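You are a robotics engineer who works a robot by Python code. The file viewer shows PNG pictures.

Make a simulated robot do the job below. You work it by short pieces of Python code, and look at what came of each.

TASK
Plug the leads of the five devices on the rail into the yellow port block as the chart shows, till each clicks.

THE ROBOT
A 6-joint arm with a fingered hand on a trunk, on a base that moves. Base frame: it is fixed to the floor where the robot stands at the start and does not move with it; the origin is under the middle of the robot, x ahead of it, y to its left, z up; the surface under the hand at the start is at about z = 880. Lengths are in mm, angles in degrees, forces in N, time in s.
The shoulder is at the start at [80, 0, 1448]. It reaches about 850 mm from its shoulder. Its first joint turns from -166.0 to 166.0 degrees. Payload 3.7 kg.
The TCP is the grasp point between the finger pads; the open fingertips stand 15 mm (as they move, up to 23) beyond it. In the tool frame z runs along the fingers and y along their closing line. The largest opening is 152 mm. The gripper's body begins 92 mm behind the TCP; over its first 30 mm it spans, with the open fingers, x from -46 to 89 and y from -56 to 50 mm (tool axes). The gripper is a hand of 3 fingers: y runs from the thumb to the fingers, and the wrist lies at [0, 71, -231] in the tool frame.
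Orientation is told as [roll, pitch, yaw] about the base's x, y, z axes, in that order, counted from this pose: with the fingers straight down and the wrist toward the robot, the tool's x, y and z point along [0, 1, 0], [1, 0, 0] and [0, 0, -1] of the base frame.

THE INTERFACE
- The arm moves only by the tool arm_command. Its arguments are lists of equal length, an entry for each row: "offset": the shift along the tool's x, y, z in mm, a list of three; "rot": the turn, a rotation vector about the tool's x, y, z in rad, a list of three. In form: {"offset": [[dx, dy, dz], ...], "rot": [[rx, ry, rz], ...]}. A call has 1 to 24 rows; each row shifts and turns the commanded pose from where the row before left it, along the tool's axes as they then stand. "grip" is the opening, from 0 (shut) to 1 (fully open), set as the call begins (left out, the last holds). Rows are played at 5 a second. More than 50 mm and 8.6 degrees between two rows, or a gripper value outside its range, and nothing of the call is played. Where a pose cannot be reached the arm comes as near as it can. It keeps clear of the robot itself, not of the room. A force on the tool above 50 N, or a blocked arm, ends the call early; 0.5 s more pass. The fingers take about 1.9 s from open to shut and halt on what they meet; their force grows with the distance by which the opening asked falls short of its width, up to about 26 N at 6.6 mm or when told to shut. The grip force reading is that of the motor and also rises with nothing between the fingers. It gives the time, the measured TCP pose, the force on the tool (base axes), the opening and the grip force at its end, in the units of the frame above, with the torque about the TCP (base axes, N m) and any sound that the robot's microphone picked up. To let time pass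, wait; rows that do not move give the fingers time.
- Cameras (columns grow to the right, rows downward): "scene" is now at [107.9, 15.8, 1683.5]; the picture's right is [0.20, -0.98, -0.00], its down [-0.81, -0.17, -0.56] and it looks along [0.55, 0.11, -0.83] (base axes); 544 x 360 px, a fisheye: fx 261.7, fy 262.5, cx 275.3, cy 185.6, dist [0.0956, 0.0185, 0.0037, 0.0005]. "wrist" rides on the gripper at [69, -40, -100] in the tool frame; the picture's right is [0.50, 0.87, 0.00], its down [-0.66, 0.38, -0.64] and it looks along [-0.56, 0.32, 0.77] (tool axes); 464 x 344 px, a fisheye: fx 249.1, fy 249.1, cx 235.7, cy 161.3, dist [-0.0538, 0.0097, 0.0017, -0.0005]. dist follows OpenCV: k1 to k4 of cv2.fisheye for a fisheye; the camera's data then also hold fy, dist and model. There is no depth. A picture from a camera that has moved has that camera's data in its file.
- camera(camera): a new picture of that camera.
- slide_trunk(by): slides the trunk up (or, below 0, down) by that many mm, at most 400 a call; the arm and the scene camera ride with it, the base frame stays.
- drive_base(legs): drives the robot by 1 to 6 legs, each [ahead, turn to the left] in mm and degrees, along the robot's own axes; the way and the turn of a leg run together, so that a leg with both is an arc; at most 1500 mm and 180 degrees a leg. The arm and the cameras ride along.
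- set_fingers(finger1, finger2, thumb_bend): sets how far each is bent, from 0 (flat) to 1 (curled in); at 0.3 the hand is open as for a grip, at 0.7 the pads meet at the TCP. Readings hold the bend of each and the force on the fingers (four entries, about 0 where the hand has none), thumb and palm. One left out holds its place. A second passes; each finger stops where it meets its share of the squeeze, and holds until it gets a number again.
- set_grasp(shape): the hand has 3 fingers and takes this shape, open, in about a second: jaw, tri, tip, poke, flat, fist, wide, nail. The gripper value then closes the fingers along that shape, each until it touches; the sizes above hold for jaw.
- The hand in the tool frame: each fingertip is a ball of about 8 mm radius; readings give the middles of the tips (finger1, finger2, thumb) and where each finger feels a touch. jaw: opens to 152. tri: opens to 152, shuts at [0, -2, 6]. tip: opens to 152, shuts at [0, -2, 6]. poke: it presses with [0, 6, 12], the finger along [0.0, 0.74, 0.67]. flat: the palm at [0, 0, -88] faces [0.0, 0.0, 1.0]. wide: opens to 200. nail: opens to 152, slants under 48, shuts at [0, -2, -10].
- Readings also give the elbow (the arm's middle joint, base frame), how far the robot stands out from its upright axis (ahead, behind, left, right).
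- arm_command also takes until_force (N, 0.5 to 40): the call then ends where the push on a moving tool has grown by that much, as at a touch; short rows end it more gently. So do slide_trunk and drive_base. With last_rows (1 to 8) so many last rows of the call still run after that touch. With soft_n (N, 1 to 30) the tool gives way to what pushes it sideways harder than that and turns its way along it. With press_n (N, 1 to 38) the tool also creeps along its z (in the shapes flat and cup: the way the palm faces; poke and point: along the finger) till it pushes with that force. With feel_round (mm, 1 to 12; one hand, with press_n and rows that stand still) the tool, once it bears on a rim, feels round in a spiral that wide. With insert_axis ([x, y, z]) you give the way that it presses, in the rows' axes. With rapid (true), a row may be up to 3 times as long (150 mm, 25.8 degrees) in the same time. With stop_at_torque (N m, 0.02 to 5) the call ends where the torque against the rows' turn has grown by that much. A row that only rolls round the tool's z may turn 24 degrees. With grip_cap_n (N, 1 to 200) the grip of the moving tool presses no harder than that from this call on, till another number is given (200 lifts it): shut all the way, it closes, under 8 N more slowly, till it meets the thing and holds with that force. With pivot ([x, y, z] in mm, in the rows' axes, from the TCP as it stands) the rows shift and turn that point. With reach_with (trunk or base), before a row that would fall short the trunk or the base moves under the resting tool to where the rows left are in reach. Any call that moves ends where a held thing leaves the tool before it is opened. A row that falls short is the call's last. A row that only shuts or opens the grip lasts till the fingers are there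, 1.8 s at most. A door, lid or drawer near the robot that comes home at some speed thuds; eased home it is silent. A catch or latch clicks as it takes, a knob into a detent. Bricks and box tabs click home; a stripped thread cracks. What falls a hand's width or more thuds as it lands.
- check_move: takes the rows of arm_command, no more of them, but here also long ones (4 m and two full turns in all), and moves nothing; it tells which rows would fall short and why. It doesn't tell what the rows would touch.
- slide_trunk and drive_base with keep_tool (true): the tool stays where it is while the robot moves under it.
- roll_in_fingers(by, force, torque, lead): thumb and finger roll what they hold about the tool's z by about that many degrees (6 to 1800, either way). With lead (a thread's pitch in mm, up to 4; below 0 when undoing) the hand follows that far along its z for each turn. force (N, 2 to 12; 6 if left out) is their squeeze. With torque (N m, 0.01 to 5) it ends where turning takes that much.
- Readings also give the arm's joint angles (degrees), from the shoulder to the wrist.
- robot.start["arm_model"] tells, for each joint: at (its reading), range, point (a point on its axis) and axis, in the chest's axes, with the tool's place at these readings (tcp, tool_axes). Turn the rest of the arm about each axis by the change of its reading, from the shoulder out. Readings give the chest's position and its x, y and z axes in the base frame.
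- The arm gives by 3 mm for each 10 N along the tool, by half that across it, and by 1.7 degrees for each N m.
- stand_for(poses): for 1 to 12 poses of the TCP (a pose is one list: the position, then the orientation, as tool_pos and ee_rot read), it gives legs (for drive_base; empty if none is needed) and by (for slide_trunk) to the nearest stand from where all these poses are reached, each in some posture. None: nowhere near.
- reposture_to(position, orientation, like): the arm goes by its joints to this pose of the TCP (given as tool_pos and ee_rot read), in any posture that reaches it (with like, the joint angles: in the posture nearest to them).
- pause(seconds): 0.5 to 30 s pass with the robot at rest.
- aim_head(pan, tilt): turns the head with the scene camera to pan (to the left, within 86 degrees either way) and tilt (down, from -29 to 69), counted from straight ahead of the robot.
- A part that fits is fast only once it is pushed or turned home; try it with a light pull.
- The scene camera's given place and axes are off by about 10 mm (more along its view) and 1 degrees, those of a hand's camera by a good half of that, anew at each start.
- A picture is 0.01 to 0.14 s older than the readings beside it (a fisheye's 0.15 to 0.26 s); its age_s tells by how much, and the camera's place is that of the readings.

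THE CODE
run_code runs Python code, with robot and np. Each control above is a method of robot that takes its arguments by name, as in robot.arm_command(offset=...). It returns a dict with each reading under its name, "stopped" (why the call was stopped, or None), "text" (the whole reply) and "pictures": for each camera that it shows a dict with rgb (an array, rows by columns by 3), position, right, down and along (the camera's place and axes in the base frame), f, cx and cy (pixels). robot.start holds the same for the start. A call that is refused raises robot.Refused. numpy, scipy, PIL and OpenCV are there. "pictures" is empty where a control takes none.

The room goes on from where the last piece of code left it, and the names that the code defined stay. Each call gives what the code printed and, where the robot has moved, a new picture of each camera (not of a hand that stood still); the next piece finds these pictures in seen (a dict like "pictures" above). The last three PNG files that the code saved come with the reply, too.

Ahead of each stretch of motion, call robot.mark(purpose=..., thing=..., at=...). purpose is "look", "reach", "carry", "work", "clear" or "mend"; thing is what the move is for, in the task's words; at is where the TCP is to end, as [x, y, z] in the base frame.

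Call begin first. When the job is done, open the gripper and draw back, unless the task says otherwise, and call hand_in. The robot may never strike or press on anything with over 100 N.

Request:
begin()

```text
The code runs in /workdir/runs/start0.
time_s: 0.0
tool_pos: [503.7, -173.7, 922.1]
ee_rot: [0.0, 0.0, 0.0]
wrist_force: [0.0, 0.4, 0.2]
torque: [-0.01, 0.02, 0.03]
opening: 152.2
finger_force: 0.0
shape: jaw
bend: [0.3, 0.3, 0.3]
finger forces: [0.0, 0.1, 0.1, 0.0, 0.0, 0.0]
fingertips: [[72.8, 42.1, 6.2], [-73.0, 41.6, 5.8], [-0.7, -84.2, 6.3]]
joint angles: [19.3, 47.8, 0.0, 29.6, -13.6, -115.2, -20.9]
elbow: [339.7, -89.7, 1244.7]
trunk travel left (down, up): [-808.0, 32.0]
robot x, y, heading: [-3.1, 0.8, 0.1]
stands out: [634.0, 268.0, 304.0, 304.0]
chest position: [-0.3, 0.4, 1446.3]
chest axes: [[1.0, 0.0, 0.0], [0.0, 1.0, 0.0001], [0.0, -0.0001, 1.0]]
head pan, tilt: [11.5, 56.0]
at 0 s; pictures: scene, wrist
```

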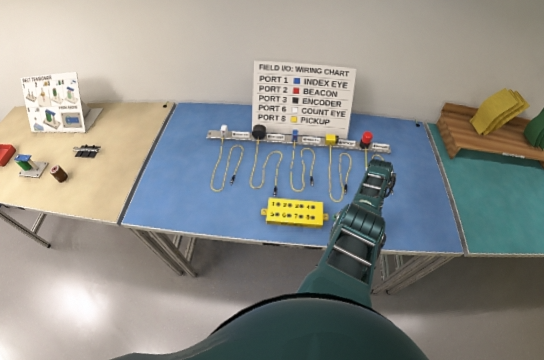

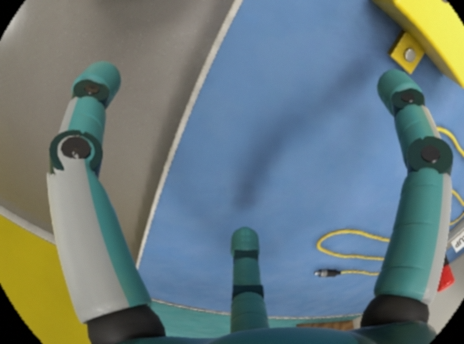

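```python
import numpy as np, cv2
from PIL import Image
s=robot.start
for k,v in s.items():
    if k!='pictures': print(k,v)
for k,p in s['pictures'].items():
    print(k,{a:b for a,b in p.items() if a!='rgb'})
im=s['pictures']['scene']['rgb']
Image.fromarray(im[50:250,190:410]).resize((1320,1200),Image.BICUBIC).save('a.png')
Image.fromarray(s['pictures']['wrist']['rgb']).resize((1392,1032),Image.BICUBIC).save('b.png')
print([m for m in dir(robot) if not m.startswith('_')])
```

```text
stopped None
text time_s: 0.0
tool_pos: [503.7, -173.7, 922.1]
ee_rot: [0.0, 0.0, 0.0]
wrist_force: [0.0, 0.4, 0.2]
torque: [-0.01, 0.02, 0.03]
opening: 152.2
finger_force: 0.0
shape: jaw
bend: [0.3, 0.3, 0.3]
finger forces: [0.0, 0.1, 0.1, 0.0, 0.0, 0.0]
fingertips: [[72.8, 42.1, 6.2], [-73.0, 41.6, 5.8], [-0.7, -84.2, 6.3]]
joint angles: [19.3, 47.8, 0.0, 29.6, -13.6, -115.2, -20.9]
elbow: [339.7, -89.7, 1244.7]
trunk travel left (down, up): [-808.0, 32.0]
robot x, y, heading: [-3.1, 0.8, 0.1]
stands out: [634.0, 268.0, 304.0, 304.0]
chest position: [-0.3, 0.4, 1446.3]
chest axes: [[1.0, 0.0, 0.0], [0.0, 1.0, 0.0001], [0.0, -0.0001, 1.0]]
head pan, tilt: [11.5, 56.0]
time_s 0.0
tool_pos [503.7, -173.7, 922.1]
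ee_rot [0.0, 0.0, 0.0]
wrist_force [0.0, 0.4, 0.2]
torque [-0.01, 0.02, 0.03]
opening 152.2
finger_force 0.0
shape jaw
bend [0.3, 0.3, 0.3]
finger forces [0.0, 0.1, 0.1, 0.0, 0.0, 0.0]
fingertips [[72.8, 42.1, 6.2], [-73.0, 41.6, 5.8], [-0.7, -84.2, 6.3]]
joint angles [19.3, 47.8, 0.0, 29.6, -13.6, -115.2, -20.9]
elbow [339.7, -89.7, 1244.7]
trunk travel left (down, up) [-808.0, 32.0]
robot x, y, heading [-3.1, 0.8, 0.1]
stands out [634.0, 268.0, 304.0, 304.0]
chest position [-0.3, 0.4, 1446.3]
chest axes [[1.0, 0.0, 0.0], [0.0, 1.0, 0.0001], [0.0, -0.0001, 1.0]]
head pan, tilt [11.5, 56.0]
arm_model {'at': [19.29, 47.83, 0.0, 29.58, -13.57, -115.17, -20.87], 'range': [[-164.0, 164.0], [-66.0, 124.0], [0.0, 0.0], [2.0, 147.0], [-164.0, 164.0], [-115.0, 55.0], [-172.0, 172.0]], 'point': [[79.9, 0.1, 98.3], [79.9, 0.1, 0.1], [151.6, -25.0, -68.7], [340.9, -91.3, -203.1], [410.9, -115.7, -255.5], [574.8, -173.1, -294.3], [529.8, -173.1, -347.9]], 'axis': [[0.0, -0.0001, -1.0], [-0.3303, -0.9439, 0.0], [0.0, 0.0, 0.0], [-0.3303, -0.9439, 0.0], [0.9212, -0.3224, -0.2178], [-0.2729, -0.9344, 0.229], [-0.6428, 0.0, -0.7661]], 'slides': [False, False, False, False, False, False, False], 'tcp': [504.1, -173.1, -524.9], 'tool_axes': [[0.0, 1.0, 0.0], [1.0, 0.0, 0.0], [0.0, 0.0, -1.0]]}
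scene {'position': array([ 107.9,   15.8, 1683.5]), 'right': array([ 1.993e-01, -9.799e-01, -1.000e-04]), 'down': array([-0.8127, -0.1653, -0.5587]), 'along': array([ 0.5475,  0.1114, -0.8294]), 'f': 261.7, 'cx': 275.3, 'cy': 185.6, 'fy': 262.5, 'dist': array([0.0956, 0.0185, 0.0037, 0.0005]), 'model': 'fisheye', 'age_s': 0.179}
wrist {'position': array([ 464.7, -104. , 1023.3]), 'right': array([8.653e-01, 5.011e-01, 2.000e-04]), 'down': array([ 0.3831, -0.6619,  0.6443]), 'along': array([ 0.323 , -0.5574, -0.7648]), 'f': 249.1, 'cx': 235.7, 'cy': 161.3, 'fy': 249.1, 'dist': array([-0.0538,  0.0097,  0.0017, -0.0005]), 'model': 'fisheye', 'age_s': 0.227}
['Refused', 'start']
at 0 s; pictures: a.png, b.png
```

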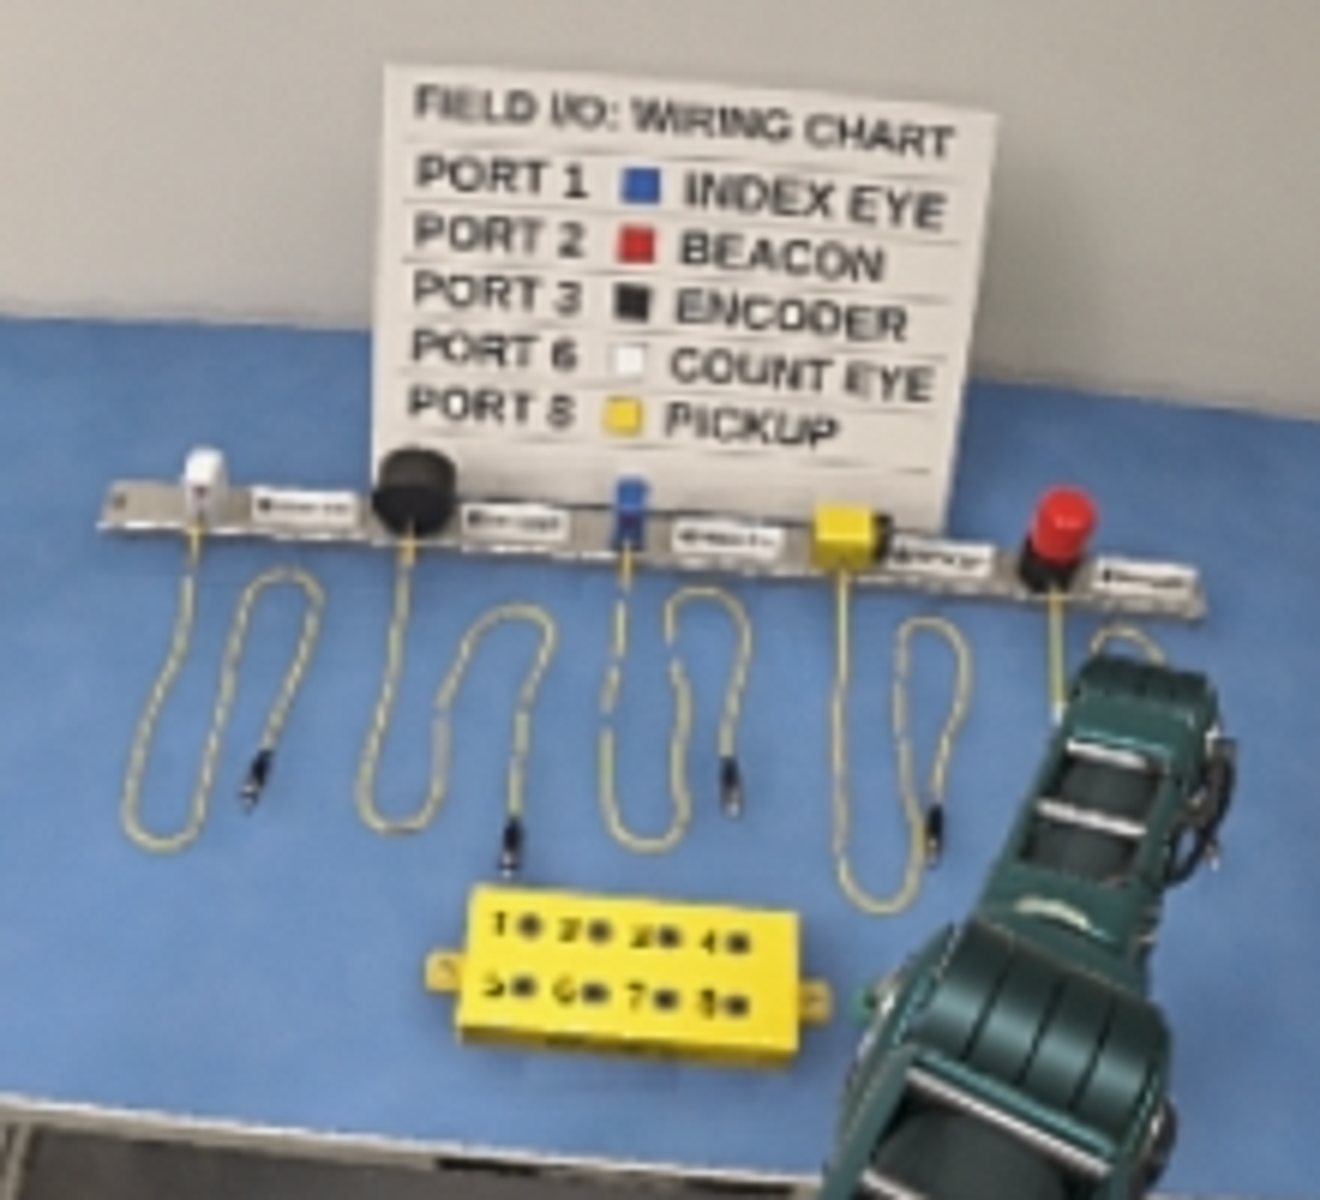

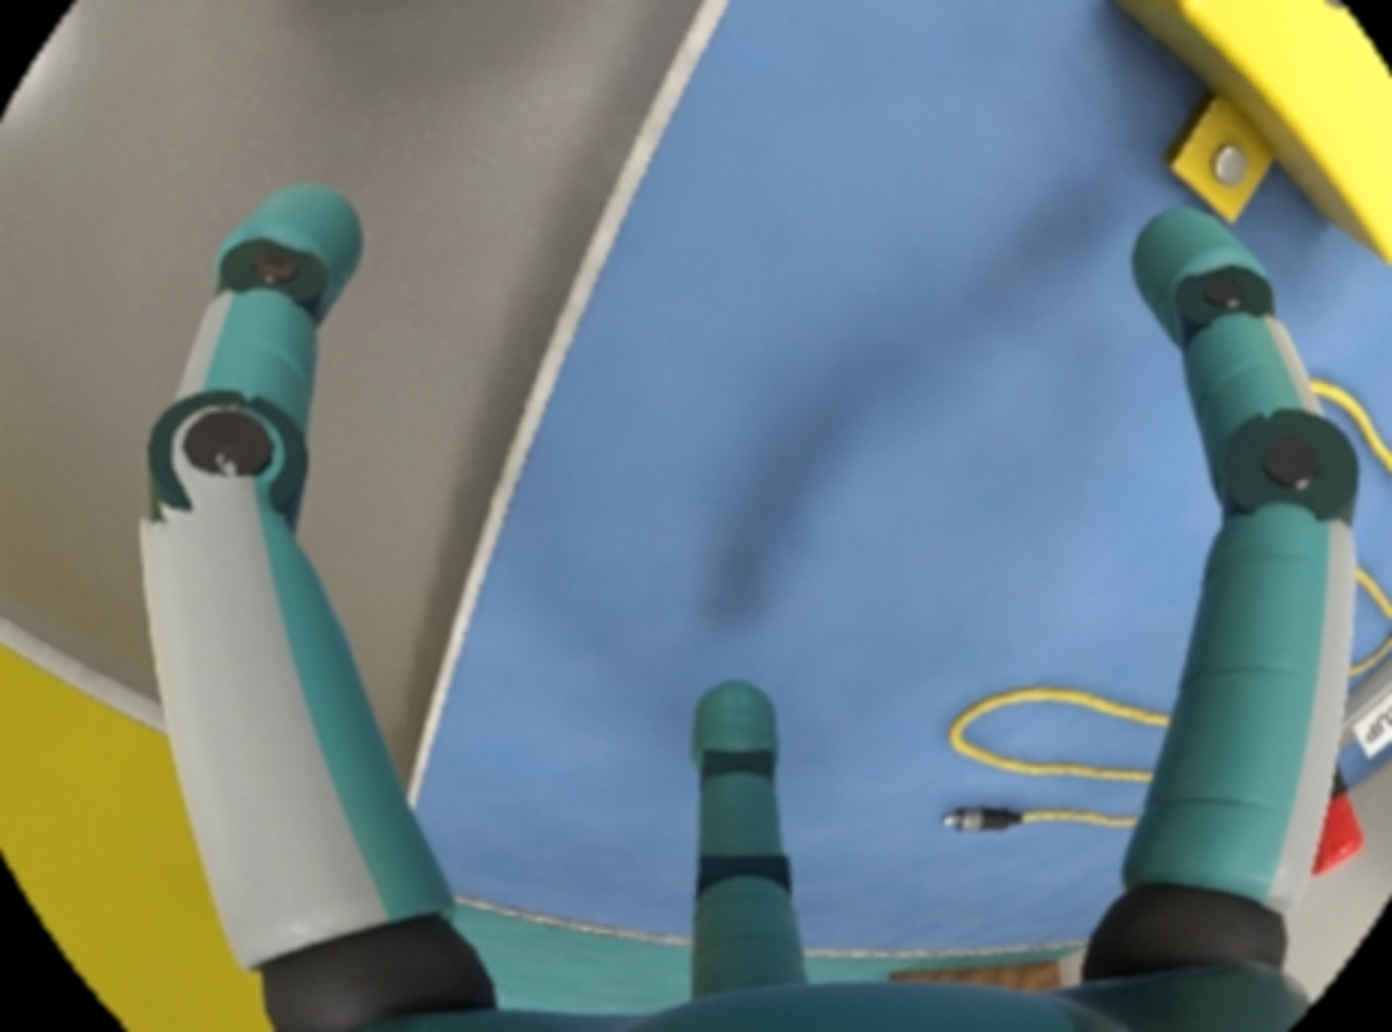

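```python
from scipy.spatial.transform import Rotation as Rot
np.set_printoptions(precision=2,suppress=True,linewidth=150)
R0=np.array([[0,1,0],[1,0,0],[0,0,-1.]]).T
def Rof(rpy): return Rot.from_euler('xyz',rpy,degrees=True).as_matrix()@R0
def rpyof(R): return Rot.from_matrix(R@R0.T).as_euler('xyz',degrees=True)
def camR(p): return np.array([p['right'],p['down'],p['along']]).T
def ray(p,u,v):
    x=(u-p['cx'])/p['f']; y=(v-p['cy'])/p['fy']; rd=np.hypot(x,y); th=rd; k=p['dist']
    for i in range(20):
        f=th*(1+k[0]*th**2+k[1]*th**4+k[2]*th**6+k[3]*th**8)-rd
        df=1+3*k[0]*th**2+5*k[1]*th**4+7*k[2]*th**6+9*k[3]*th**8
        th-=f/df
    s_=np.sin(th)/max(rd,1e-9)
    return camR(p)@np.array([x*s_,y*s_,np.cos(th)])
def proj(p,P):
    P=np.asarray(P,float); q=(P-p['position'])@camR(p); k=p['dist']
    r=np.hypot(q[...,0],q[...,1]); th=np.arctan2(r,q[...,2])
    rd=th*(1+k[0]*th**2+k[1]*th**4+k[2]*th**6+k[3]*th**8)
    r=np.maximum(r,1e-9)
    return np.stack([p['cx']+p['f']*rd*q[...,0]/r,p['cy']+p['fy']*rd*q[...,1]/r],-1)
def onz(p,u,v,z):
    d=ray(p,u,v); return p['position']+d*(z-p['position'][2])/d[2]
def tri(obs):
    A=np.zeros((3,3));b=np.zeros(3)
    for p,u,v in obs:
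        d=ray(p,u,v);M=np.eye(3)-np.outer(d,d);A+=M;b+=M@p['position']
    X=np.linalg.solve(A,b)
    return X,[np.round(proj(p,X)-[u,v],1) for p,u,v in obs]
def shot(cam,n=6):
    ps=[robot.camera(camera=cam)['pictures'][cam] for i in range(n)]
    p=dict(ps[-1]); p['rgb']=np.mean([q['rgb'].astype(float) for q in ps],0).round().astype(np.uint8)
    return p
def crop(p,u0,v0,u1,v1,k,name,grid=10):
    im=cv2.resize(p['rgb'][v0:v1,u0:u1],None,fx=k,fy=k,interpolation=cv2.INTER_CUBIC).copy()
    if grid:
        for u in range((u0//grid+1)*grid,u1,grid):
            x=int((u-u0+.5)*k); cv2.line(im,(x,0),(x,8),(255,0,0),1); cv2.putText(im,str(u),(x-12,20),0,.4,(255,0,0),1)
        for v in range((v0//grid+1)*grid,v1,grid):
            y=int((v-v0+.5)*k); cv2.line(im,(0,y),(8,y),(255,0,0),1); cv2.putText(im,str(v),(10,y+4),0,.4,(255,0,0),1)
    if name: Image.fromarray(im).save(name)
    return im
def ortho(p,x0,x1,y0,y1,z,k,name=None,grid=20):
    # top view: up = +x, left = +y
    xs=np.arange(x1,x0,-1/k); ys=np.arange(y1,y0,-1/k)
    Y,X=np.meshgrid(ys,xs); uv=proj(p,np.stack([X,Y,np.full_like(X,z)],-1)).astype(np.float32)
    im=cv2.remap(p['rgb'],uv[...,0],uv[...,1],cv2.INTER_CUBIC)
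    if grid:
        for y in range(int(np.ceil(y0/grid))*grid,int(y1),grid):
            c=int((y1-y)*k); cv2.line(im,(c,0),(c,8),(255,0,0),1); cv2.putText(im,str(y),(c-12,20),0,.4,(255,0,0),1)
        for x in range(int(np.ceil(x0/grid))*grid,int(x1),grid):
            r=int((x1-x)*k); cv2.line(im,(0,r),(8,r),(255,0,0),1); cv2.putText(im,str(x),(10,r+4),0,.4,(255,0,0),1)
    if name: Image.fromarray(im).save(name)
    return im
S0=shot('scene',12); W0=shot('wrist',12)
crop(S0,245,55,365,135,11,'a.png')
crop(S0,250,165,350,235,13,'b.png')
crop(W0,300,250,360,295,16,'c.png')
print(tri([(S0,326.0,216.5),(W0,409.5,54)]))
print(S0['position'],W0['position'])
```

```text
(array([530.47, -74.1 , 928.4 ]), [array([ 1.9, -2.4]), array([ -9. , -20.5])])
[ 107.9   15.8 1683.5] [ 464.7 -104.  1023.3]
at 0 s; pictures: a.png, b.png, c.png
```

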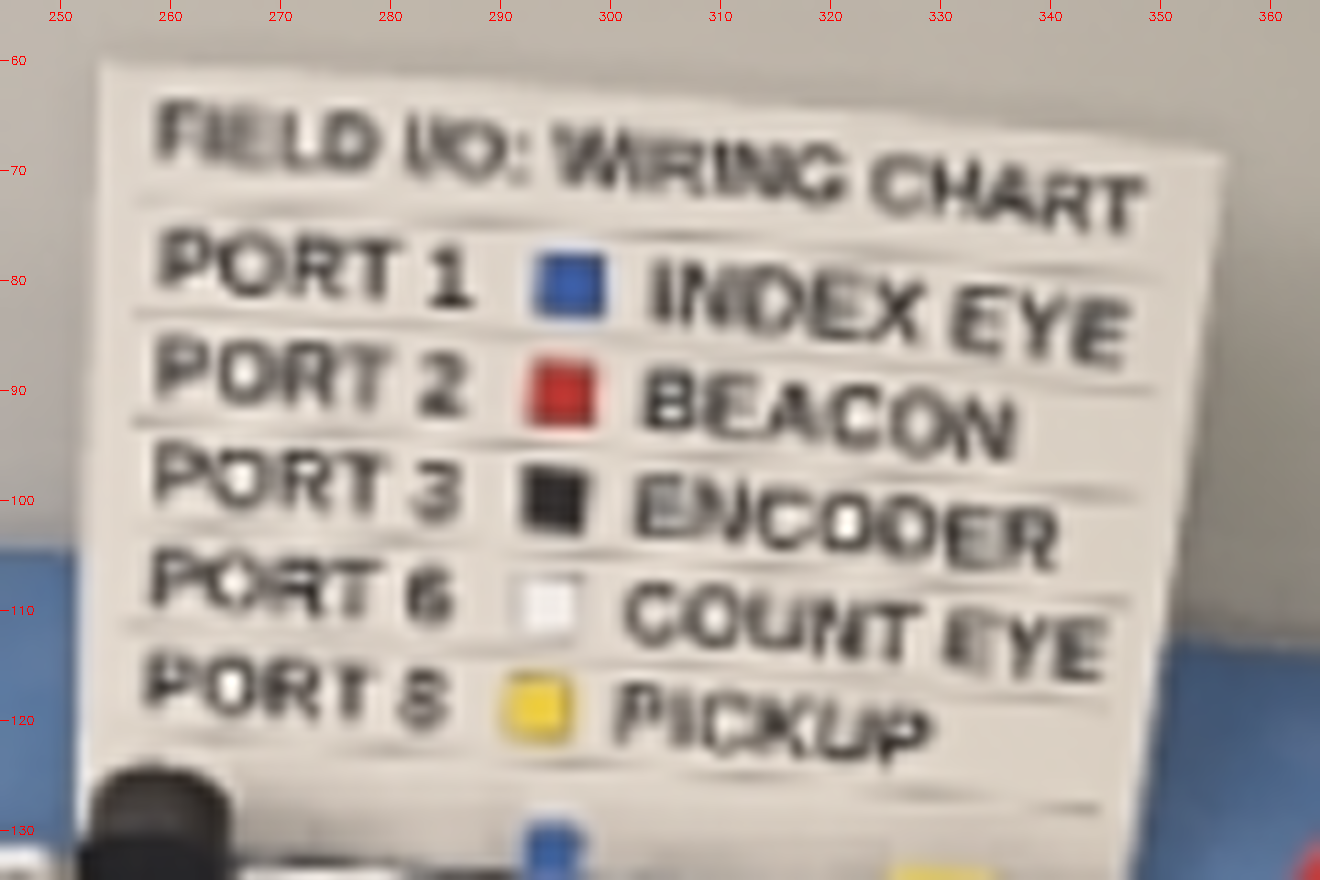

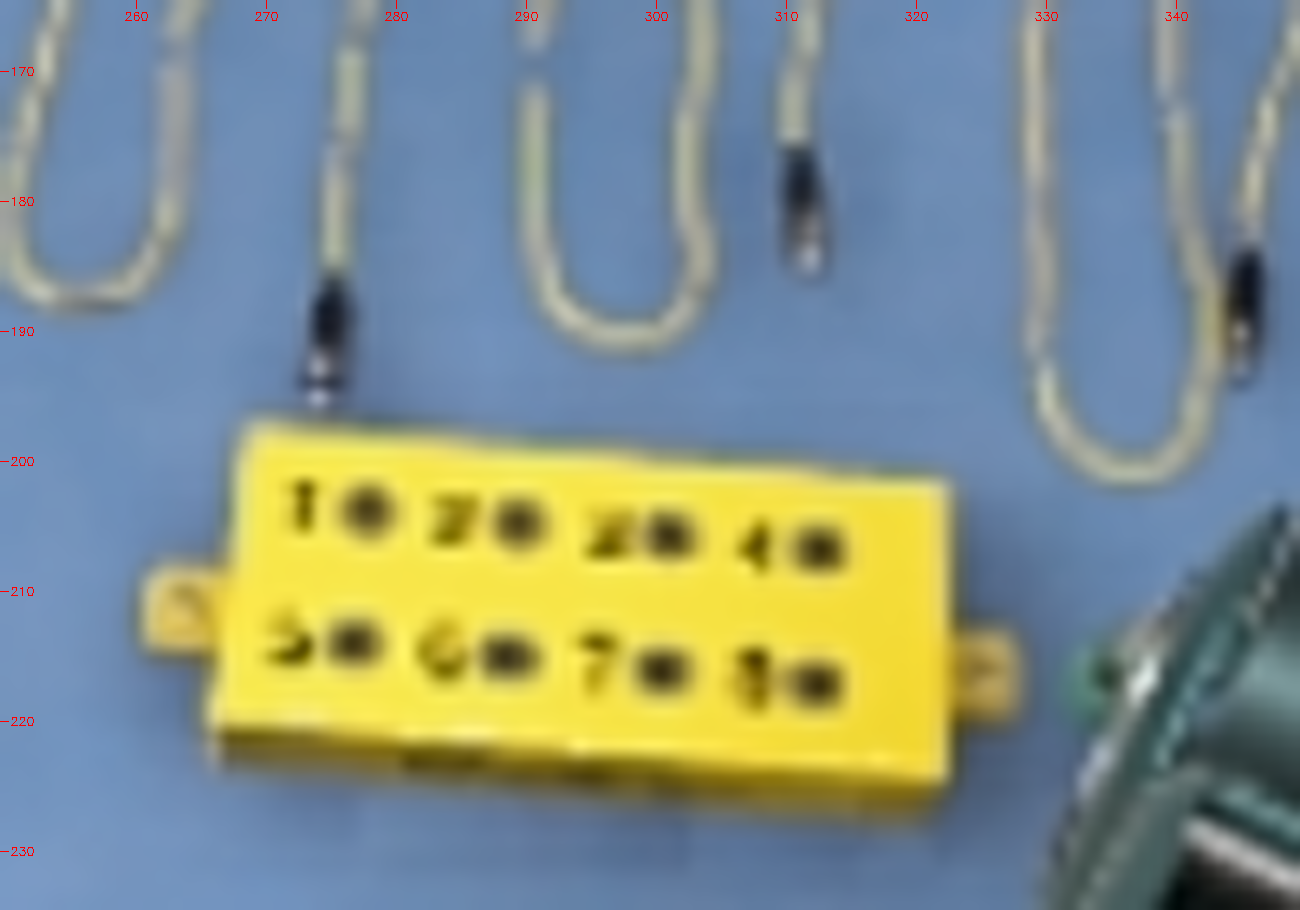

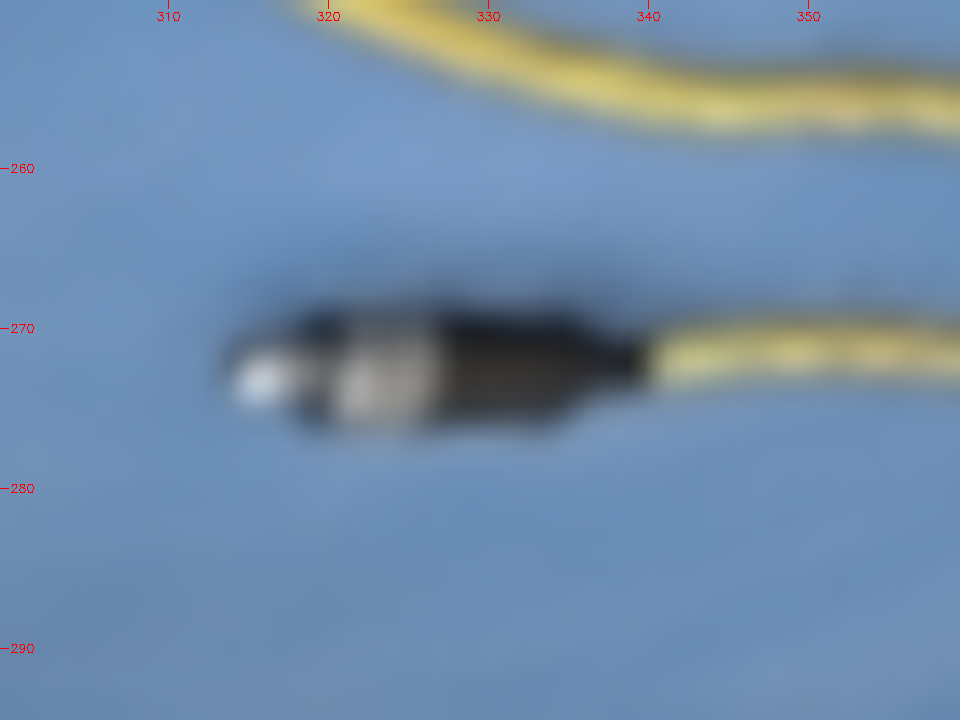

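```python
ortho(S0,440,950,-350,400,880,1.8,'a.png',50)
ortho(W0,400,850,-500,50,880,2,'b.png',50)
for z in (860,870,880,890):
    print(z,onz(S0,326.0,216.5,z),onz(W0,409.5,54,z))
ports_px={1:(277.6,203.6),2:(289.3,204.6),3:(301,205.6),4:(312.6,206.7),5:(276.6,213.9),6:(288.6,215),7:(300.4,216),8:(312.3,217)}
for k,v in ports_px.items(): print(k,onz(S0,*v,910))
for nm,a,b in [('white',(234.5,175),(230.5,184)),('black',(275.3,186),(274,196)),('blue',(310.8,176),(311.9,185.7)),('yellow',(345.6,184),(344.8,194))]:
    print(nm,onz(S0,*a,887),onz(S0,*b,887))
print('red',onz(W0,340.5,272.3,887),onz(W0,313.5,273,887))
```

```text
860 [558.01 -76.55 860.  ] [596.9  -58.44 860.  ]
870 [552.55 -75.43 870.  ] [588.81 -61.23 870.  ]
880 [547.08 -74.31 880.  ] [580.71 -64.02 880.  ]
890 [541.62 -73.19 890.  ] [572.61 -66.81 890.  ]
1 [547.76  97.3  910.  ]
2 [551.81  57.49 910.  ]
3 [555.78  17.73 910.  ]
4 [559.25 -21.81 910.  ]
5 [508.33  92.86 910.  ]
6 [512.17  52.94 910.  ]
7 [516.15  13.78 910.  ]
8 [520.09 -25.79 910.  ]
white [650.22 284.2  887.  ] [607.55 287.11 887.  ]
black [631.95 122.43 887.  ] [588.96 118.43 887.  ]
blue [703.17  -0.03 887.  ] [660.12  -9.49 887.  ]
yellow [ 693.26 -134.04  887.  ] [ 648.12 -133.33  887.  ]
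red [ 768.96 -313.68  887.  ] [ 722.01 -327.6   887.  ]
at 0 s; pictures: a.png, b.png
```

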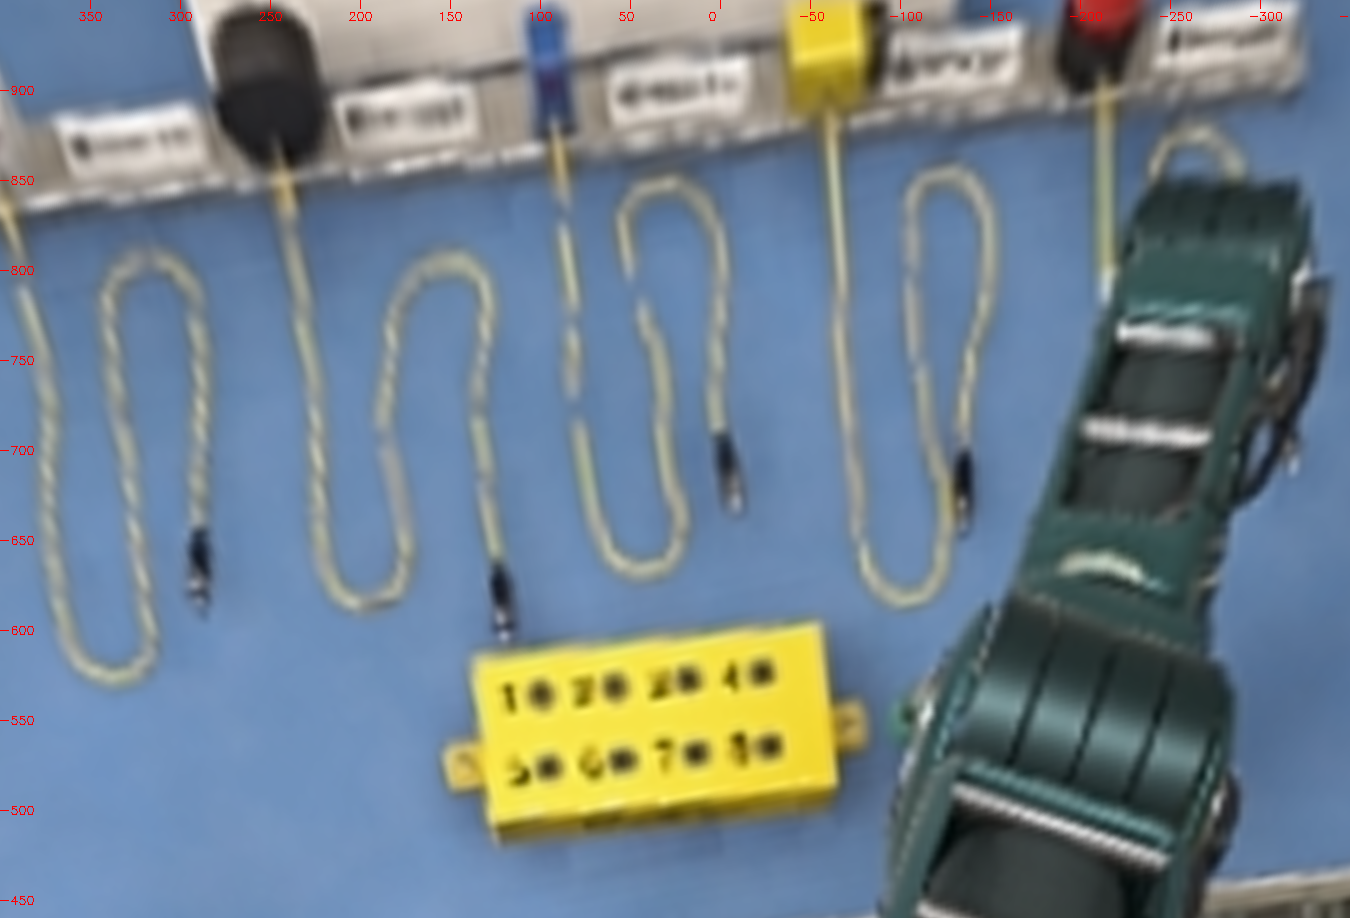

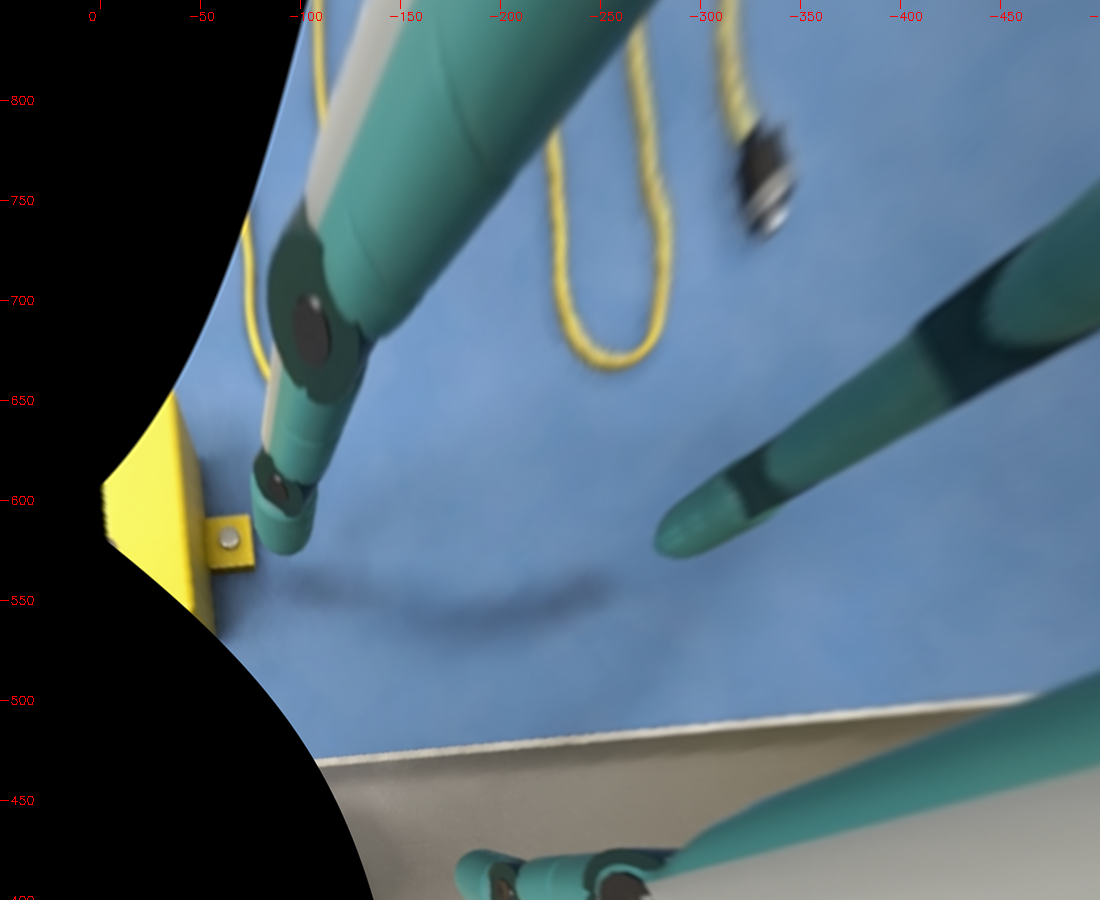

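```python
from scipy.optimize import least_squares
AM=robot.start['arm_model']; JI=[0,1,3,4,5,6]
q0=np.array(AM['at']); RG=np.array(AM['range']); PT=np.array(AM['point']); AX=np.array(AM['axis'])
def fk(q6,chest,pts=False):
    q=q0.copy(); q[JI]=q6
    R=np.eye(3); t=np.zeros(3); P=[]
    for i in JI:
        P.append(R@PT[i]+t+chest)
        Ri=Rot.from_rotvec(AX[i]/np.linalg.norm(AX[i])*np.radians(q[i]-q0[i])).as_matrix()
        t=t+R@(PT[i]-Ri@PT[i]); R=R@Ri
    p=R@np.array(AM['tcp'])+t+chest; Rt=R@np.array(AM['tool_axes']).T
    return (p,Rt,np.array(P)) if pts else (p,Rt)
def ik(p,R,chest,qi):
    def f(q):
        a,b=fk(q,chest); return np.r_[a-p,200*Rot.from_matrix(b@R.T).as_rotvec()]
    lo,hi=RG[JI,0],RG[JI,1]
    r=least_squares(f,np.clip(qi,lo+.1,hi-.1),bounds=(lo,hi),max_nfev=60)
    return r.x,np.linalg.norm(r.fun)
chest0=np.array(robot.start['chest position'])
print(fk(q0[JI],chest0,True))
def gripR(a,alpha,phi,u=np.array([0,0,1.])):
    # a: nose direction, u: side on which the hand is; phi: azimuth (tool xy) of the nose side
    a=np.array(a,float);a/=np.linalg.norm(a);al=np.radians(alpha);ph=np.radians(phi)
    z=-np.cos(al)*u+np.sin(al)*a; t=np.cos(al)*a+np.sin(al)*u; w=np.cross(z,t)
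    x=np.cos(ph)*t-np.sin(ph)*w; y=np.cross(z,x)
    return np.array([x,y,z]).T
rng=np.random.default_rng(0)
def sols(p,R,chest,n=8):
    out=[]
    for i in range(n):
        qi=np.array([0,40,50,rng.uniform(-160,160),rng.uniform(-110,50),rng.uniform(-170,170)])
        q,e=ik(p,R,chest,qi)
        if e<1 and not any(np.abs(q-o).max()<3 for o in out): out.append(q)
    return out
for phi in (30,150,-90,0,180):
  for al in (25,45):
    print('phi',phi,'al',al)
    for ch in ([0,0,1446],[130,0,1446],[130,0,1300]):
        ch=np.array(ch,float)
        print('  ',ch,'pick',[np.round(q) for q in sols(np.array([720,5,890.]),gripR([-1,0,0],al,phi),ch,6)],'ins',[np.round(q) for q in sols(np.array([580,68,935.]),gripR([0,0,-1],al,phi,np.array([-1.,0,0])),ch,6)])
```

```text
(array([ 503.8, -172.7,  921.4]), array([[ 0.,  1.,  0.],
       [ 1.,  0.,  0.],
       [ 0.,  0., -1.]]), array([[  79.6,    0.5, 1544.6],
       [  79.6,    0.5, 1446.4],
       [ 340.6,  -90.9, 1243.2],
       [ 410.6, -115.3, 1190.8],
       [ 574.5, -172.7, 1152. ],
       [ 529.5, -172.7, 1098.4]]))
phi 30 al 25
   [   0.    0. 1446.] pick [] ins [array([-25.,   5.,  68., -98., -60., -20.])]
   [ 130.    0. 1446.] pick [] ins [array([-41., -14.,  88., -92., -75., -22.])]
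   [ 130.    0. 1300.] pick [array([  -7.,   66.,   13.,  -33.,  -87., -117.])] ins [array([-41., -17., 123., -84., -76., -55.])]
phi 30 al 45
   [   0.    0. 1446.] pick [] ins [array([-22.,   7.,  82., -69., -60., -60.])]
   [ 130.    0. 1446.] pick [] ins []
   [ 130.    0. 1300.] pick [] ins [array([-35.,  -8., 132., -64., -85., -88.])]
phi 150 al 25
   [   0.    0. 1446.] pick [] ins [array([ -1.,  -0.,  75., 110., -35.,  13.]), array([  -1.,   -0.,   75.,  -70.,   35., -167.])]
   [ 130.    0. 1446.] pick [] ins [array([ -3., -21.,  93., 114., -35.,   8.])]
   [ 130.    0. 1300.] pick [array([  6.,  66.,  13.,  33., -86., 118.])] ins [array([  -3.,  -26.,  128., -113.,   34., -116.]), array([ -3., -26., 128.,  67., -34.,  64.])]
phi 150 al 45
   [   0.    0. 1446.] pick [] ins [array([ -1.,   3.,  88.,  59., -39.,  75.]), array([  -1.,    3.,   88., -121.,   39., -105.])]
   [ 130.    0. 1446.] pick [] ins [array([  -2.,  -19.,  108., -120.,   37., -106.]), array([ -2., -19., 108.,  60., -37.,  74.])]
   [ 130.    0. 1300.] pick [] ins [array([ -2., -15., 138.,  37., -60., 107.])]
phi -90 al 25
   [   0.    0. 1446.] pick [] ins [array([-12.,   5.,  90.,  -5., -70.,  13.])]
   [ 130.    0. 1446.] pick [] ins [array([-20., -16., 111.,  -9., -72.,  21.])]
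   [ 130.    0. 1300.] pick [] ins [array([ -20.,  -10.,  139.,   -8., -105.,   16.])]
phi -90 al 45
   [   0.    0. 1446.] pick [] ins [array([-10.,  16.,  86.,  -1., -97.,  10.])]
   [ 130.    0. 1446.] pick [] ins [array([ -15.,   -5.,  112.,   -1., -103.,   14.])]
   [ 130.    0. 1300.] pick [] ins []
phi 0 al 25
   [   0.    0. 1446.] pick [] ins [array([-25.,   6.,  75., -73., -66., -14.])]
   [ 130.    0. 1446.] pick [] ins [array([-41., -13.,  94., -72., -81., -11.])]
   [ 130.    0. 1300.] pick [] ins [array([-41., -13., 126., -70., -92., -41.])]
phi 0 al 45
   [   0.    0. 1446.] pick [] ins [array([-22.,  11.,  82., -55., -77., -45.])]
   [ 130.    0. 1446.] pick [] ins [array([-34.,  -8., 105., -57., -88., -42.])]
   [ 130.    0. 1300.] pick [] ins [array([ -34.,   -2.,  131.,  -60., -106.,  -70.])]
phi 180 al 25
   [   0.    0. 1446.] pick [] ins [array([  1.,   0.,  81.,  71., -43.,  25.]), array([   1.,    0.,   81., -109.,   43., -155.])]
   [ 130.    0. 1446.] pick [] ins [array([  1., -21., 100.,  74., -43.,  21.]), array([   1.,  -21.,  100., -106.,   43., -159.])]
   [ 130.    0. 1300.] pick [] ins [array([  1., -22., 133.,  50., -59.,  58.])]
phi 180 al 45
   [   0.    0. 1446.] pick [] ins [array([  0.,   6.,  88.,  48., -61.,  61.])]
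   [ 130.    0. 1446.] pick [] ins [array([  1., -15., 111.,  48., -61.,  62.])]
   [ 130.    0. 1300.] pick [] ins [array([  1.,  -9., 138.,  41., -86.,  86.])]
at 0 s; pictures: none, as the robot has not moved
```

```python
AXn=AX/np.maximum(np.linalg.norm(AX,axis=1,keepdims=True),1e-9)
S_=PT[1];E_=PT[3];W_=PT[5]; TA=np.array(AM['tool_axes']).T
wr_tool=TA.T@(W_-np.array(AM['tcp'])); print(wr_tool)
L1=np.linalg.norm(E_-S_);L2=np.linalg.norm(W_-E_)
def elev(v): return np.arctan2(v[2],np.hypot(v[0],v[1]))
e1_0=elev(E_-S_);e2_0=elev(W_-E_);az0=np.arctan2((W_-S_)[1],(W_-S_)[0])
def rotm(a,t):
    K=np.array([[0,-a[2],a[1]],[a[2],0,-a[0]],[-a[1],a[0],0]]);return np.eye(3)+np.sin(t)*K+(1-np.cos(t))*K@K
def ang_about(a,u,v):
    u=u-a*(a@u);v=v-a*(a@v);return np.arctan2(a@np.cross(u,v),u@v)
wrap=lambda d:(d+180)%360-180
def aik(p,R,chest,hd=0):
    H=rotm([0,0,1],np.radians(hd)); p=H.T@(p-chest);R=H.T@R
    W=p+R@wr_tool; v=W-S_; d=np.linalg.norm(v)
    if d>L1+L2-1 or d<abs(L1-L2)+1: return []
    az=np.arctan2(v[1],v[0]); el=elev(v)
    e1=el+np.arccos((L1**2+d*d-L2**2)/(2*L1*d)); e2=el-np.arccos((L2**2+d*d-L1**2)/(2*L2*d))
    d1=-(az-az0); d2=e1-e1_0; d4=(e2-e2_0)-d2
    out=[]
    Ra=rotm(AXn[0],d1)@rotm(AXn[1],d2)@rotm(AXn[3],d4)
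    Rw=Ra.T@R@TA.T; t=Rw@AXn[6]
    c0=ang_about(AXn[5],AXn[4],AXn[6]); c=np.arccos(np.clip(AXn[4]@t,-1,1))
    for sg in (1,-1):
        d6=sg*c-c0; m=rotm(AXn[5],d6)@AXn[6]; d5=ang_about(AXn[4],m,t)
        Rr=(rotm(AXn[4],d5)@rotm(AXn[5],d6)).T@Rw; d7=ang_about(AXn[6],AXn[5],Rr@AXn[5])
        q=wrap(q0[JI]+np.degrees([d1,d2,d4,d5,d6,d7])); out.append(q)
    return out
print(aik(np.array([503.8,-172.7,921.4]),R0,chest0))
R=gripR([0,0,-1],25,180,np.array([-1.,0,0]));print(aik(np.array([580,68,935.]),R,np.array([130,0,1300.])))
print(L1,L2,np.degrees([e1_0,e2_0]))
```

```text
[   0.    70.7 -230.6]
[array([ 19.29,  61.82,  -2.62, 167.64,  97.41, 163.37]), array([ 19.29,  61.82,  -2.62, -12.36, -97.41, -16.63])]
[array([   1.  ,   72.4 , -106.26,  -41.21,   96.41,   83.87]), array([   1.  ,   72.4 , -106.26,  138.79,  -96.41,  -96.14])]
343.1693459503631 264.0414550785539 [-36.31 -20.21]
at 0 s; pictures: none, as the robot has not moved
```

```python
def aik(p,R,chest,hd=0):
    H=rotm([0,0,1],np.radians(hd)); p=H.T@(p-chest);R=H.T@R
    W=p+R@wr_tool; v=W-S_; d=np.linalg.norm(v)
    if d>L1+L2-.01 or d<abs(L1-L2)+1: return []
    az=np.arctan2(v[1],v[0]); el=elev(v)
    e1=el-np.arccos((L1**2+d*d-L2**2)/(2*L1*d)); e2=el+np.arccos((L2**2+d*d-L1**2)/(2*L2*d))
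    d1=-(az-az0); d2=e1-e1_0; d4=(e2-e2_0)-d2
    out=[]
    Ra=rotm(AXn[0],d1)@rotm(AXn[1],d2)@rotm(AXn[3],d4)
    Rw=Ra.T@R@TA.T; t=Rw@AXn[6]
    c0=ang_about(AXn[5],AXn[4],AXn[6]); c=np.arccos(np.clip(AXn[4]@t,-1,1))
    for sg in (1,-1):
        d6=sg*c-c0; m=rotm(AXn[5],d6)@AXn[6]; d5=ang_about(AXn[4],m,t)
        Rr=(rotm(AXn[4],d5)@rotm(AXn[5],d6)).T@Rw; d7=ang_about(AXn[6],AXn[5],Rr@AXn[5])
        q=wrap(q0[JI]+np.degrees([d1,d2,d4,d5,d6,d7])); out.append(q)
    return out
print(aik(np.array([503.8,-172.7,921.4]),R0,chest0))
def margin(q): return min(np.min(q-RG[JI,0]),np.min(RG[JI,1]-q))
def best(p,R,bx,by,hd=0,zs=range(1150,1479,25)):
    b=(-99,None,None)
    for z in zs:
        for q in aik(p,R,np.array([bx,by,z]),hd):
            if q[4]<0:
                m=min(margin(q),q[2]-14)
                if m>b[0]: b=(m,z,q)
    return b
PL={'black':([650,130],[-1,-.09,0]),'blue':([720,5],[-1,-.2,0]),'yellow':([710,-125],[-1,0,0]),'red':([752,-318],[-1,-.27,0]),'white':([667,295],[-1,.06,0])}
for phi,al in [(180,30),(120,30),(0,30),(150,45),(180,22)]:
  for bx in (150,200,250,300):
    s=''
    for k,(p,a) in PL.items():
        m,z,q=best(np.r_[p,890],gripR(a,al,phi),bx,0); s+=f' {k} {m:.0f}@{z}'
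    for pt in ([580,68,930],[545,-15,930]):
        m,z,q=best(np.array(pt),gripR([0,0,-1],al,phi,np.array([-1.,0,0])),bx,0); s+=f' ins {m:.0f}@{z}'
    print(phi,al,bx,s)
```

```text
[array([ 19.29,  47.83,  29.58, 166.43, 115.17, 159.13]), array([  19.29,   47.83,   29.58,  -13.57, -115.17,  -20.87])]
180 30 150  black 10@1350 blue -99@None yellow -99@None red -99@None white 16@1200 ins 44@1475 ins 39@1475
180 30 200  black 16@1425 blue -1@1300 yellow -11@1250 red -99@None white 23@1325 ins 37@1475 ins 26@1475
180 30 250  black 18@1475 blue 6@1400 yellow 1@1375 red -99@None white 29@1400 ins 29@1475 ins 4@1475
180 30 300  black 12@1475 blue 4@1450 yellow 8@1450 red -99@None white 33@1450 ins 8@1475 ins -17@1475
120 30 150  black 16@1450 blue 23@1325 yellow 22@1300 red -99@None white 3@1150 ins 24@1325 ins 41@1475
120 30 200  black 13@1475 blue 28@1400 yellow 28@1400 red -99@None white 6@1200 ins 21@1325 ins 35@1475
120 30 250  black 9@1475 blue 34@1475 yellow 30@1450 red 10@1225 white 8@1275 ins 33@1475 ins -7@1225
120 30 300  black 6@1475 blue 28@1475 yellow 27@1475 red 17@1350 white 11@1300 ins 2@1250 ins -16@1150
0 30 150  black -0@1300 blue -1@1175 yellow 2@1175 red -99@None white -99@None ins 33@1475 ins 41@1475
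0 30 200  black -3@1375 blue 6@1325 yellow 9@1325 red -99@None white -99@None ins 23@1475 ins 34@1475
0 30 250  black 4@1450 blue 15@1425 yellow 16@1425 red 27@1275 white -21@1250 ins 9@1475 ins 10@1475
0 30 300  black -0@1475 blue 15@1475 yellow 20@1475 red 31@1350 white -13@1350 ins -6@1475 ins -19@1475
150 45 150  black 11@1275 blue -99@None yellow -99@None red -99@None white -99@None ins 45@1475 ins 43@1475
150 45 200  black 18@1375 blue 1@1225 yellow -6@1175 red -99@None white 12@1275 ins 37@1475 ins 36@1475
150 45 250  black 18@1425 blue 9@1350 yellow 4@1325 red -99@None white 16@1375 ins 29@1475 ins 15@1475
150 45 300  black 23@1475 blue 13@1425 yellow 7@1400 red -99@None white 15@1425 ins 22@1475 ins -15@1475
180 22 150  black 17@1400 blue -5@1225 yellow -4@1200 red -99@None white 22@1275 ins 44@1475 ins 38@1475
180 22 200  black 21@1475 blue 9@1375 yellow 4@1350 red -99@None white 30@1375 ins 37@1475 ins 22@1475
180 22 250  black 17@1475 blue 12@1450 yellow 6@1425 red -99@None white 33@1425 ins 30@1475 ins -2@1475
180 22 300  black 14@1475 blue 7@1475 yellow 7@1475 red -22@1200 white 39@1475 ins -8@1475 ins -20@1475
at 0 s; pictures: none, as the robot has not moved
```

```python
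from scipy.spatial.transform import Slerp
from scipy.interpolate import CubicSpline, PchipInterpolator
ST={'r':robot.start}
def pose(r=None):
    r=r or ST['r']; return np.array(r['tool_pos'],float),Rof(r['ee_rot'])
def rows_from(P,Rs,p0,R0_):
    off=[];rot=[];p,R=p0,R0_
    for a,b in zip(P,Rs):
        off.append((R.T@(a-p)).tolist()); rot.append(Rot.from_matrix(R.T@b).as_rotvec().tolist()); p,R=a,b
    return off,rot
def path(wps,start=None,vmax=40,wmax=7.5,n=None,ease=True):
    p0,R0_=start or pose()
    ps=np.array([p0]+[np.array(w[0],float) for w in wps]); Rs=[R0_]
    for w in wps: Rs.append(Rs[-1] if w[1] is None else w[1])
    d=[max(np.linalg.norm(ps[i+1]-ps[i])/vmax,np.degrees(Rot.from_matrix(Rs[i].T@Rs[i+1]).magnitude())/wmax,1e-3) for i in range(len(wps))]
    t=np.r_[0,np.cumsum(d)]
    f=PchipInterpolator(t,ps); sl=Slerp(t,Rot.from_matrix(Rs))
    n=n or max(2,int(np.ceil(t[-1]))+(2 if ease else 0))
    w=np.ones(n)
    if ease and n>=4: w[0]=w[-1]=.35; w[1]=w[-2]=.75
    tt=np.clip(np.cumsum(w)/w.sum()*t[-1],0,t[-1])
    return f(tt),sl(tt).as_matrix(),p0,R0_
def brief(r):
    print('t',r['time_s'],'stop',r['stopped'],'pos',r['tool_pos'],'rpy',r['ee_rot'],'F',r['wrist_force'],'T',r['torque'])
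    print('   q',r['joint angles'],'chest',r['chest position'],'bend',r['bend'],'ff',r['finger forces'],'tips',r['fingertips'])
    known=set(robot.start.keys())
    ex={k:v for k,v in r.items() if k not in known}
    if ex: print('   extra',ex)
def heading(r=None):
    a=(r or ST['r'])['chest axes'][0]; return np.degrees(np.arctan2(a[1],a[0]))
def qpath(P,Rs,chest=None,hd=None):
    chest=np.array(ST['r']['chest position']) if chest is None else chest; hd=heading() if hd is None else hd
    for p,R in zip(P,Rs):
        s=[q for q in aik(p,R,chest,hd) if q[4]<0]
        print(np.round(p),np.round(s[0]) if s else None, round(margin(s[0])) if s else '')
def go(wps,start=None,vmax=40,wmax=7.5,n=None,ease=True,**kw):
    P,Rs,p0,R0_=path(wps,start,vmax,wmax,n,ease); off,rot=rows_from(P,Rs,p0,R0_)
    for i in range(0,len(off),24):
        r=robot.arm_command(offset=off[i:i+24],rot=rot[i:i+24],**kw); ST['r']=r
        if r['stopped']: break
    brief(r); return r
def chk(wps,start=None,**kw):
    P,Rs,p0,R0_=path(wps,start,**kw); off,rot=rows_from(P,Rs,p0,R0_)
    print(len(off),robot.check_move(offset=off[:24],rot=rot[:24])['text'])
Rp=gripR([-1,0,0],30,180)
wp=[([480,-110,985],Rof([0,0,-30])),([430,130,1030],Rp)]
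P,Rs,_,_=path(wp); qpath(P,Rs); chk(wp)
crop(S0,100,200,544,340,3,'a.png',20)
print('table corners',onz(S0,120,224,880),onz(S0,465,254,880))
print(robot.stand_for(poses=[[752,-318,890]+list(rpyof(gripR([-1,-.27,0],30,180))),[650,130,890]+list(rpyof(Rp))])['text'])
print(robot.stand_for(poses=[[720,5,890]+list(rpyof(gripR([-1,-.2,0],30,180))),[650,130,890]+list(rpyof(Rp))])['text'])
```

```text
[ 502. -169.  929.] [  19.   46.   36.  -12. -120.  -19.] -5
[ 497. -159.  942.] [  19.   42.   45.   -9. -127.  -14.] -12
[ 491. -145.  960.] [  19.   39.   55.   -3. -134.   -5.] -19
[ 486. -128.  974.] [  18.   37.   63.    4. -140.    7.] -25
[ 480. -110.  985.] [  18.   34.   70.   13. -143.   20.] -28
[474. -90. 993.] [  15.   34.   72.   20. -145.   35.] -30
[ 469.  -69. 1000.] [  13.   34.   74.   28. -145.   50.] -30
[ 463.  -46. 1007.] [  10.   33.   75.   35. -144.   65.] -29
[ 458.  -21. 1013.] [   8.   33.   76.   41. -142.   78.] -27
[ 452.    5. 1019.] [   5.   33.   77.   46. -139.   91.] -24
[ 447.   33. 1023.] [   2.   33.   78.   49. -135.  103.] -20
[ 441.   62. 1027.] [  -1.   32.   78.   51. -131.  113.] -16
[ 436.   94. 1029.] [  -4.   32.   78.   52. -126.  122.] -11
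[ 432.  118. 1030.] [  -6.   32.   78.   53. -122.  129.] -7
[ 430.  130. 1030.] [  -7.   32.   77.   53. -120.  132.] -5
15 would fall short: row 1, 2, 3, 4, 5, 6, 7, 8, 9, 10, 11, 12, 13, 14, 15 (row 1: joint 5 at its end (1 is at the shoulder); short by 7.0 mm and 2.0 degrees; no clear posture reaches the last pose from here; it does with the tool turned by [13.0, 0.0, -8.0] degrees about the base axes; with reach_with the robot looks for a place from which the rows are in reach)
fingertips at the last pose, as now bent (base frame): [[491.0, 89.0, 989.0], [364.0, 89.0, 1062.0], [428.0, 215.0, 1026.0]]
table corners [359.41 647.22 880.  ] [ 485.77 -597.62  880.  ]
legs: None
by: None
legs: [[0.0, -18.4], [474.3, 0.0], [0.0, 18.4]]
by: 0.0
at 0 s; pictures: scene, wrist, a.png
```

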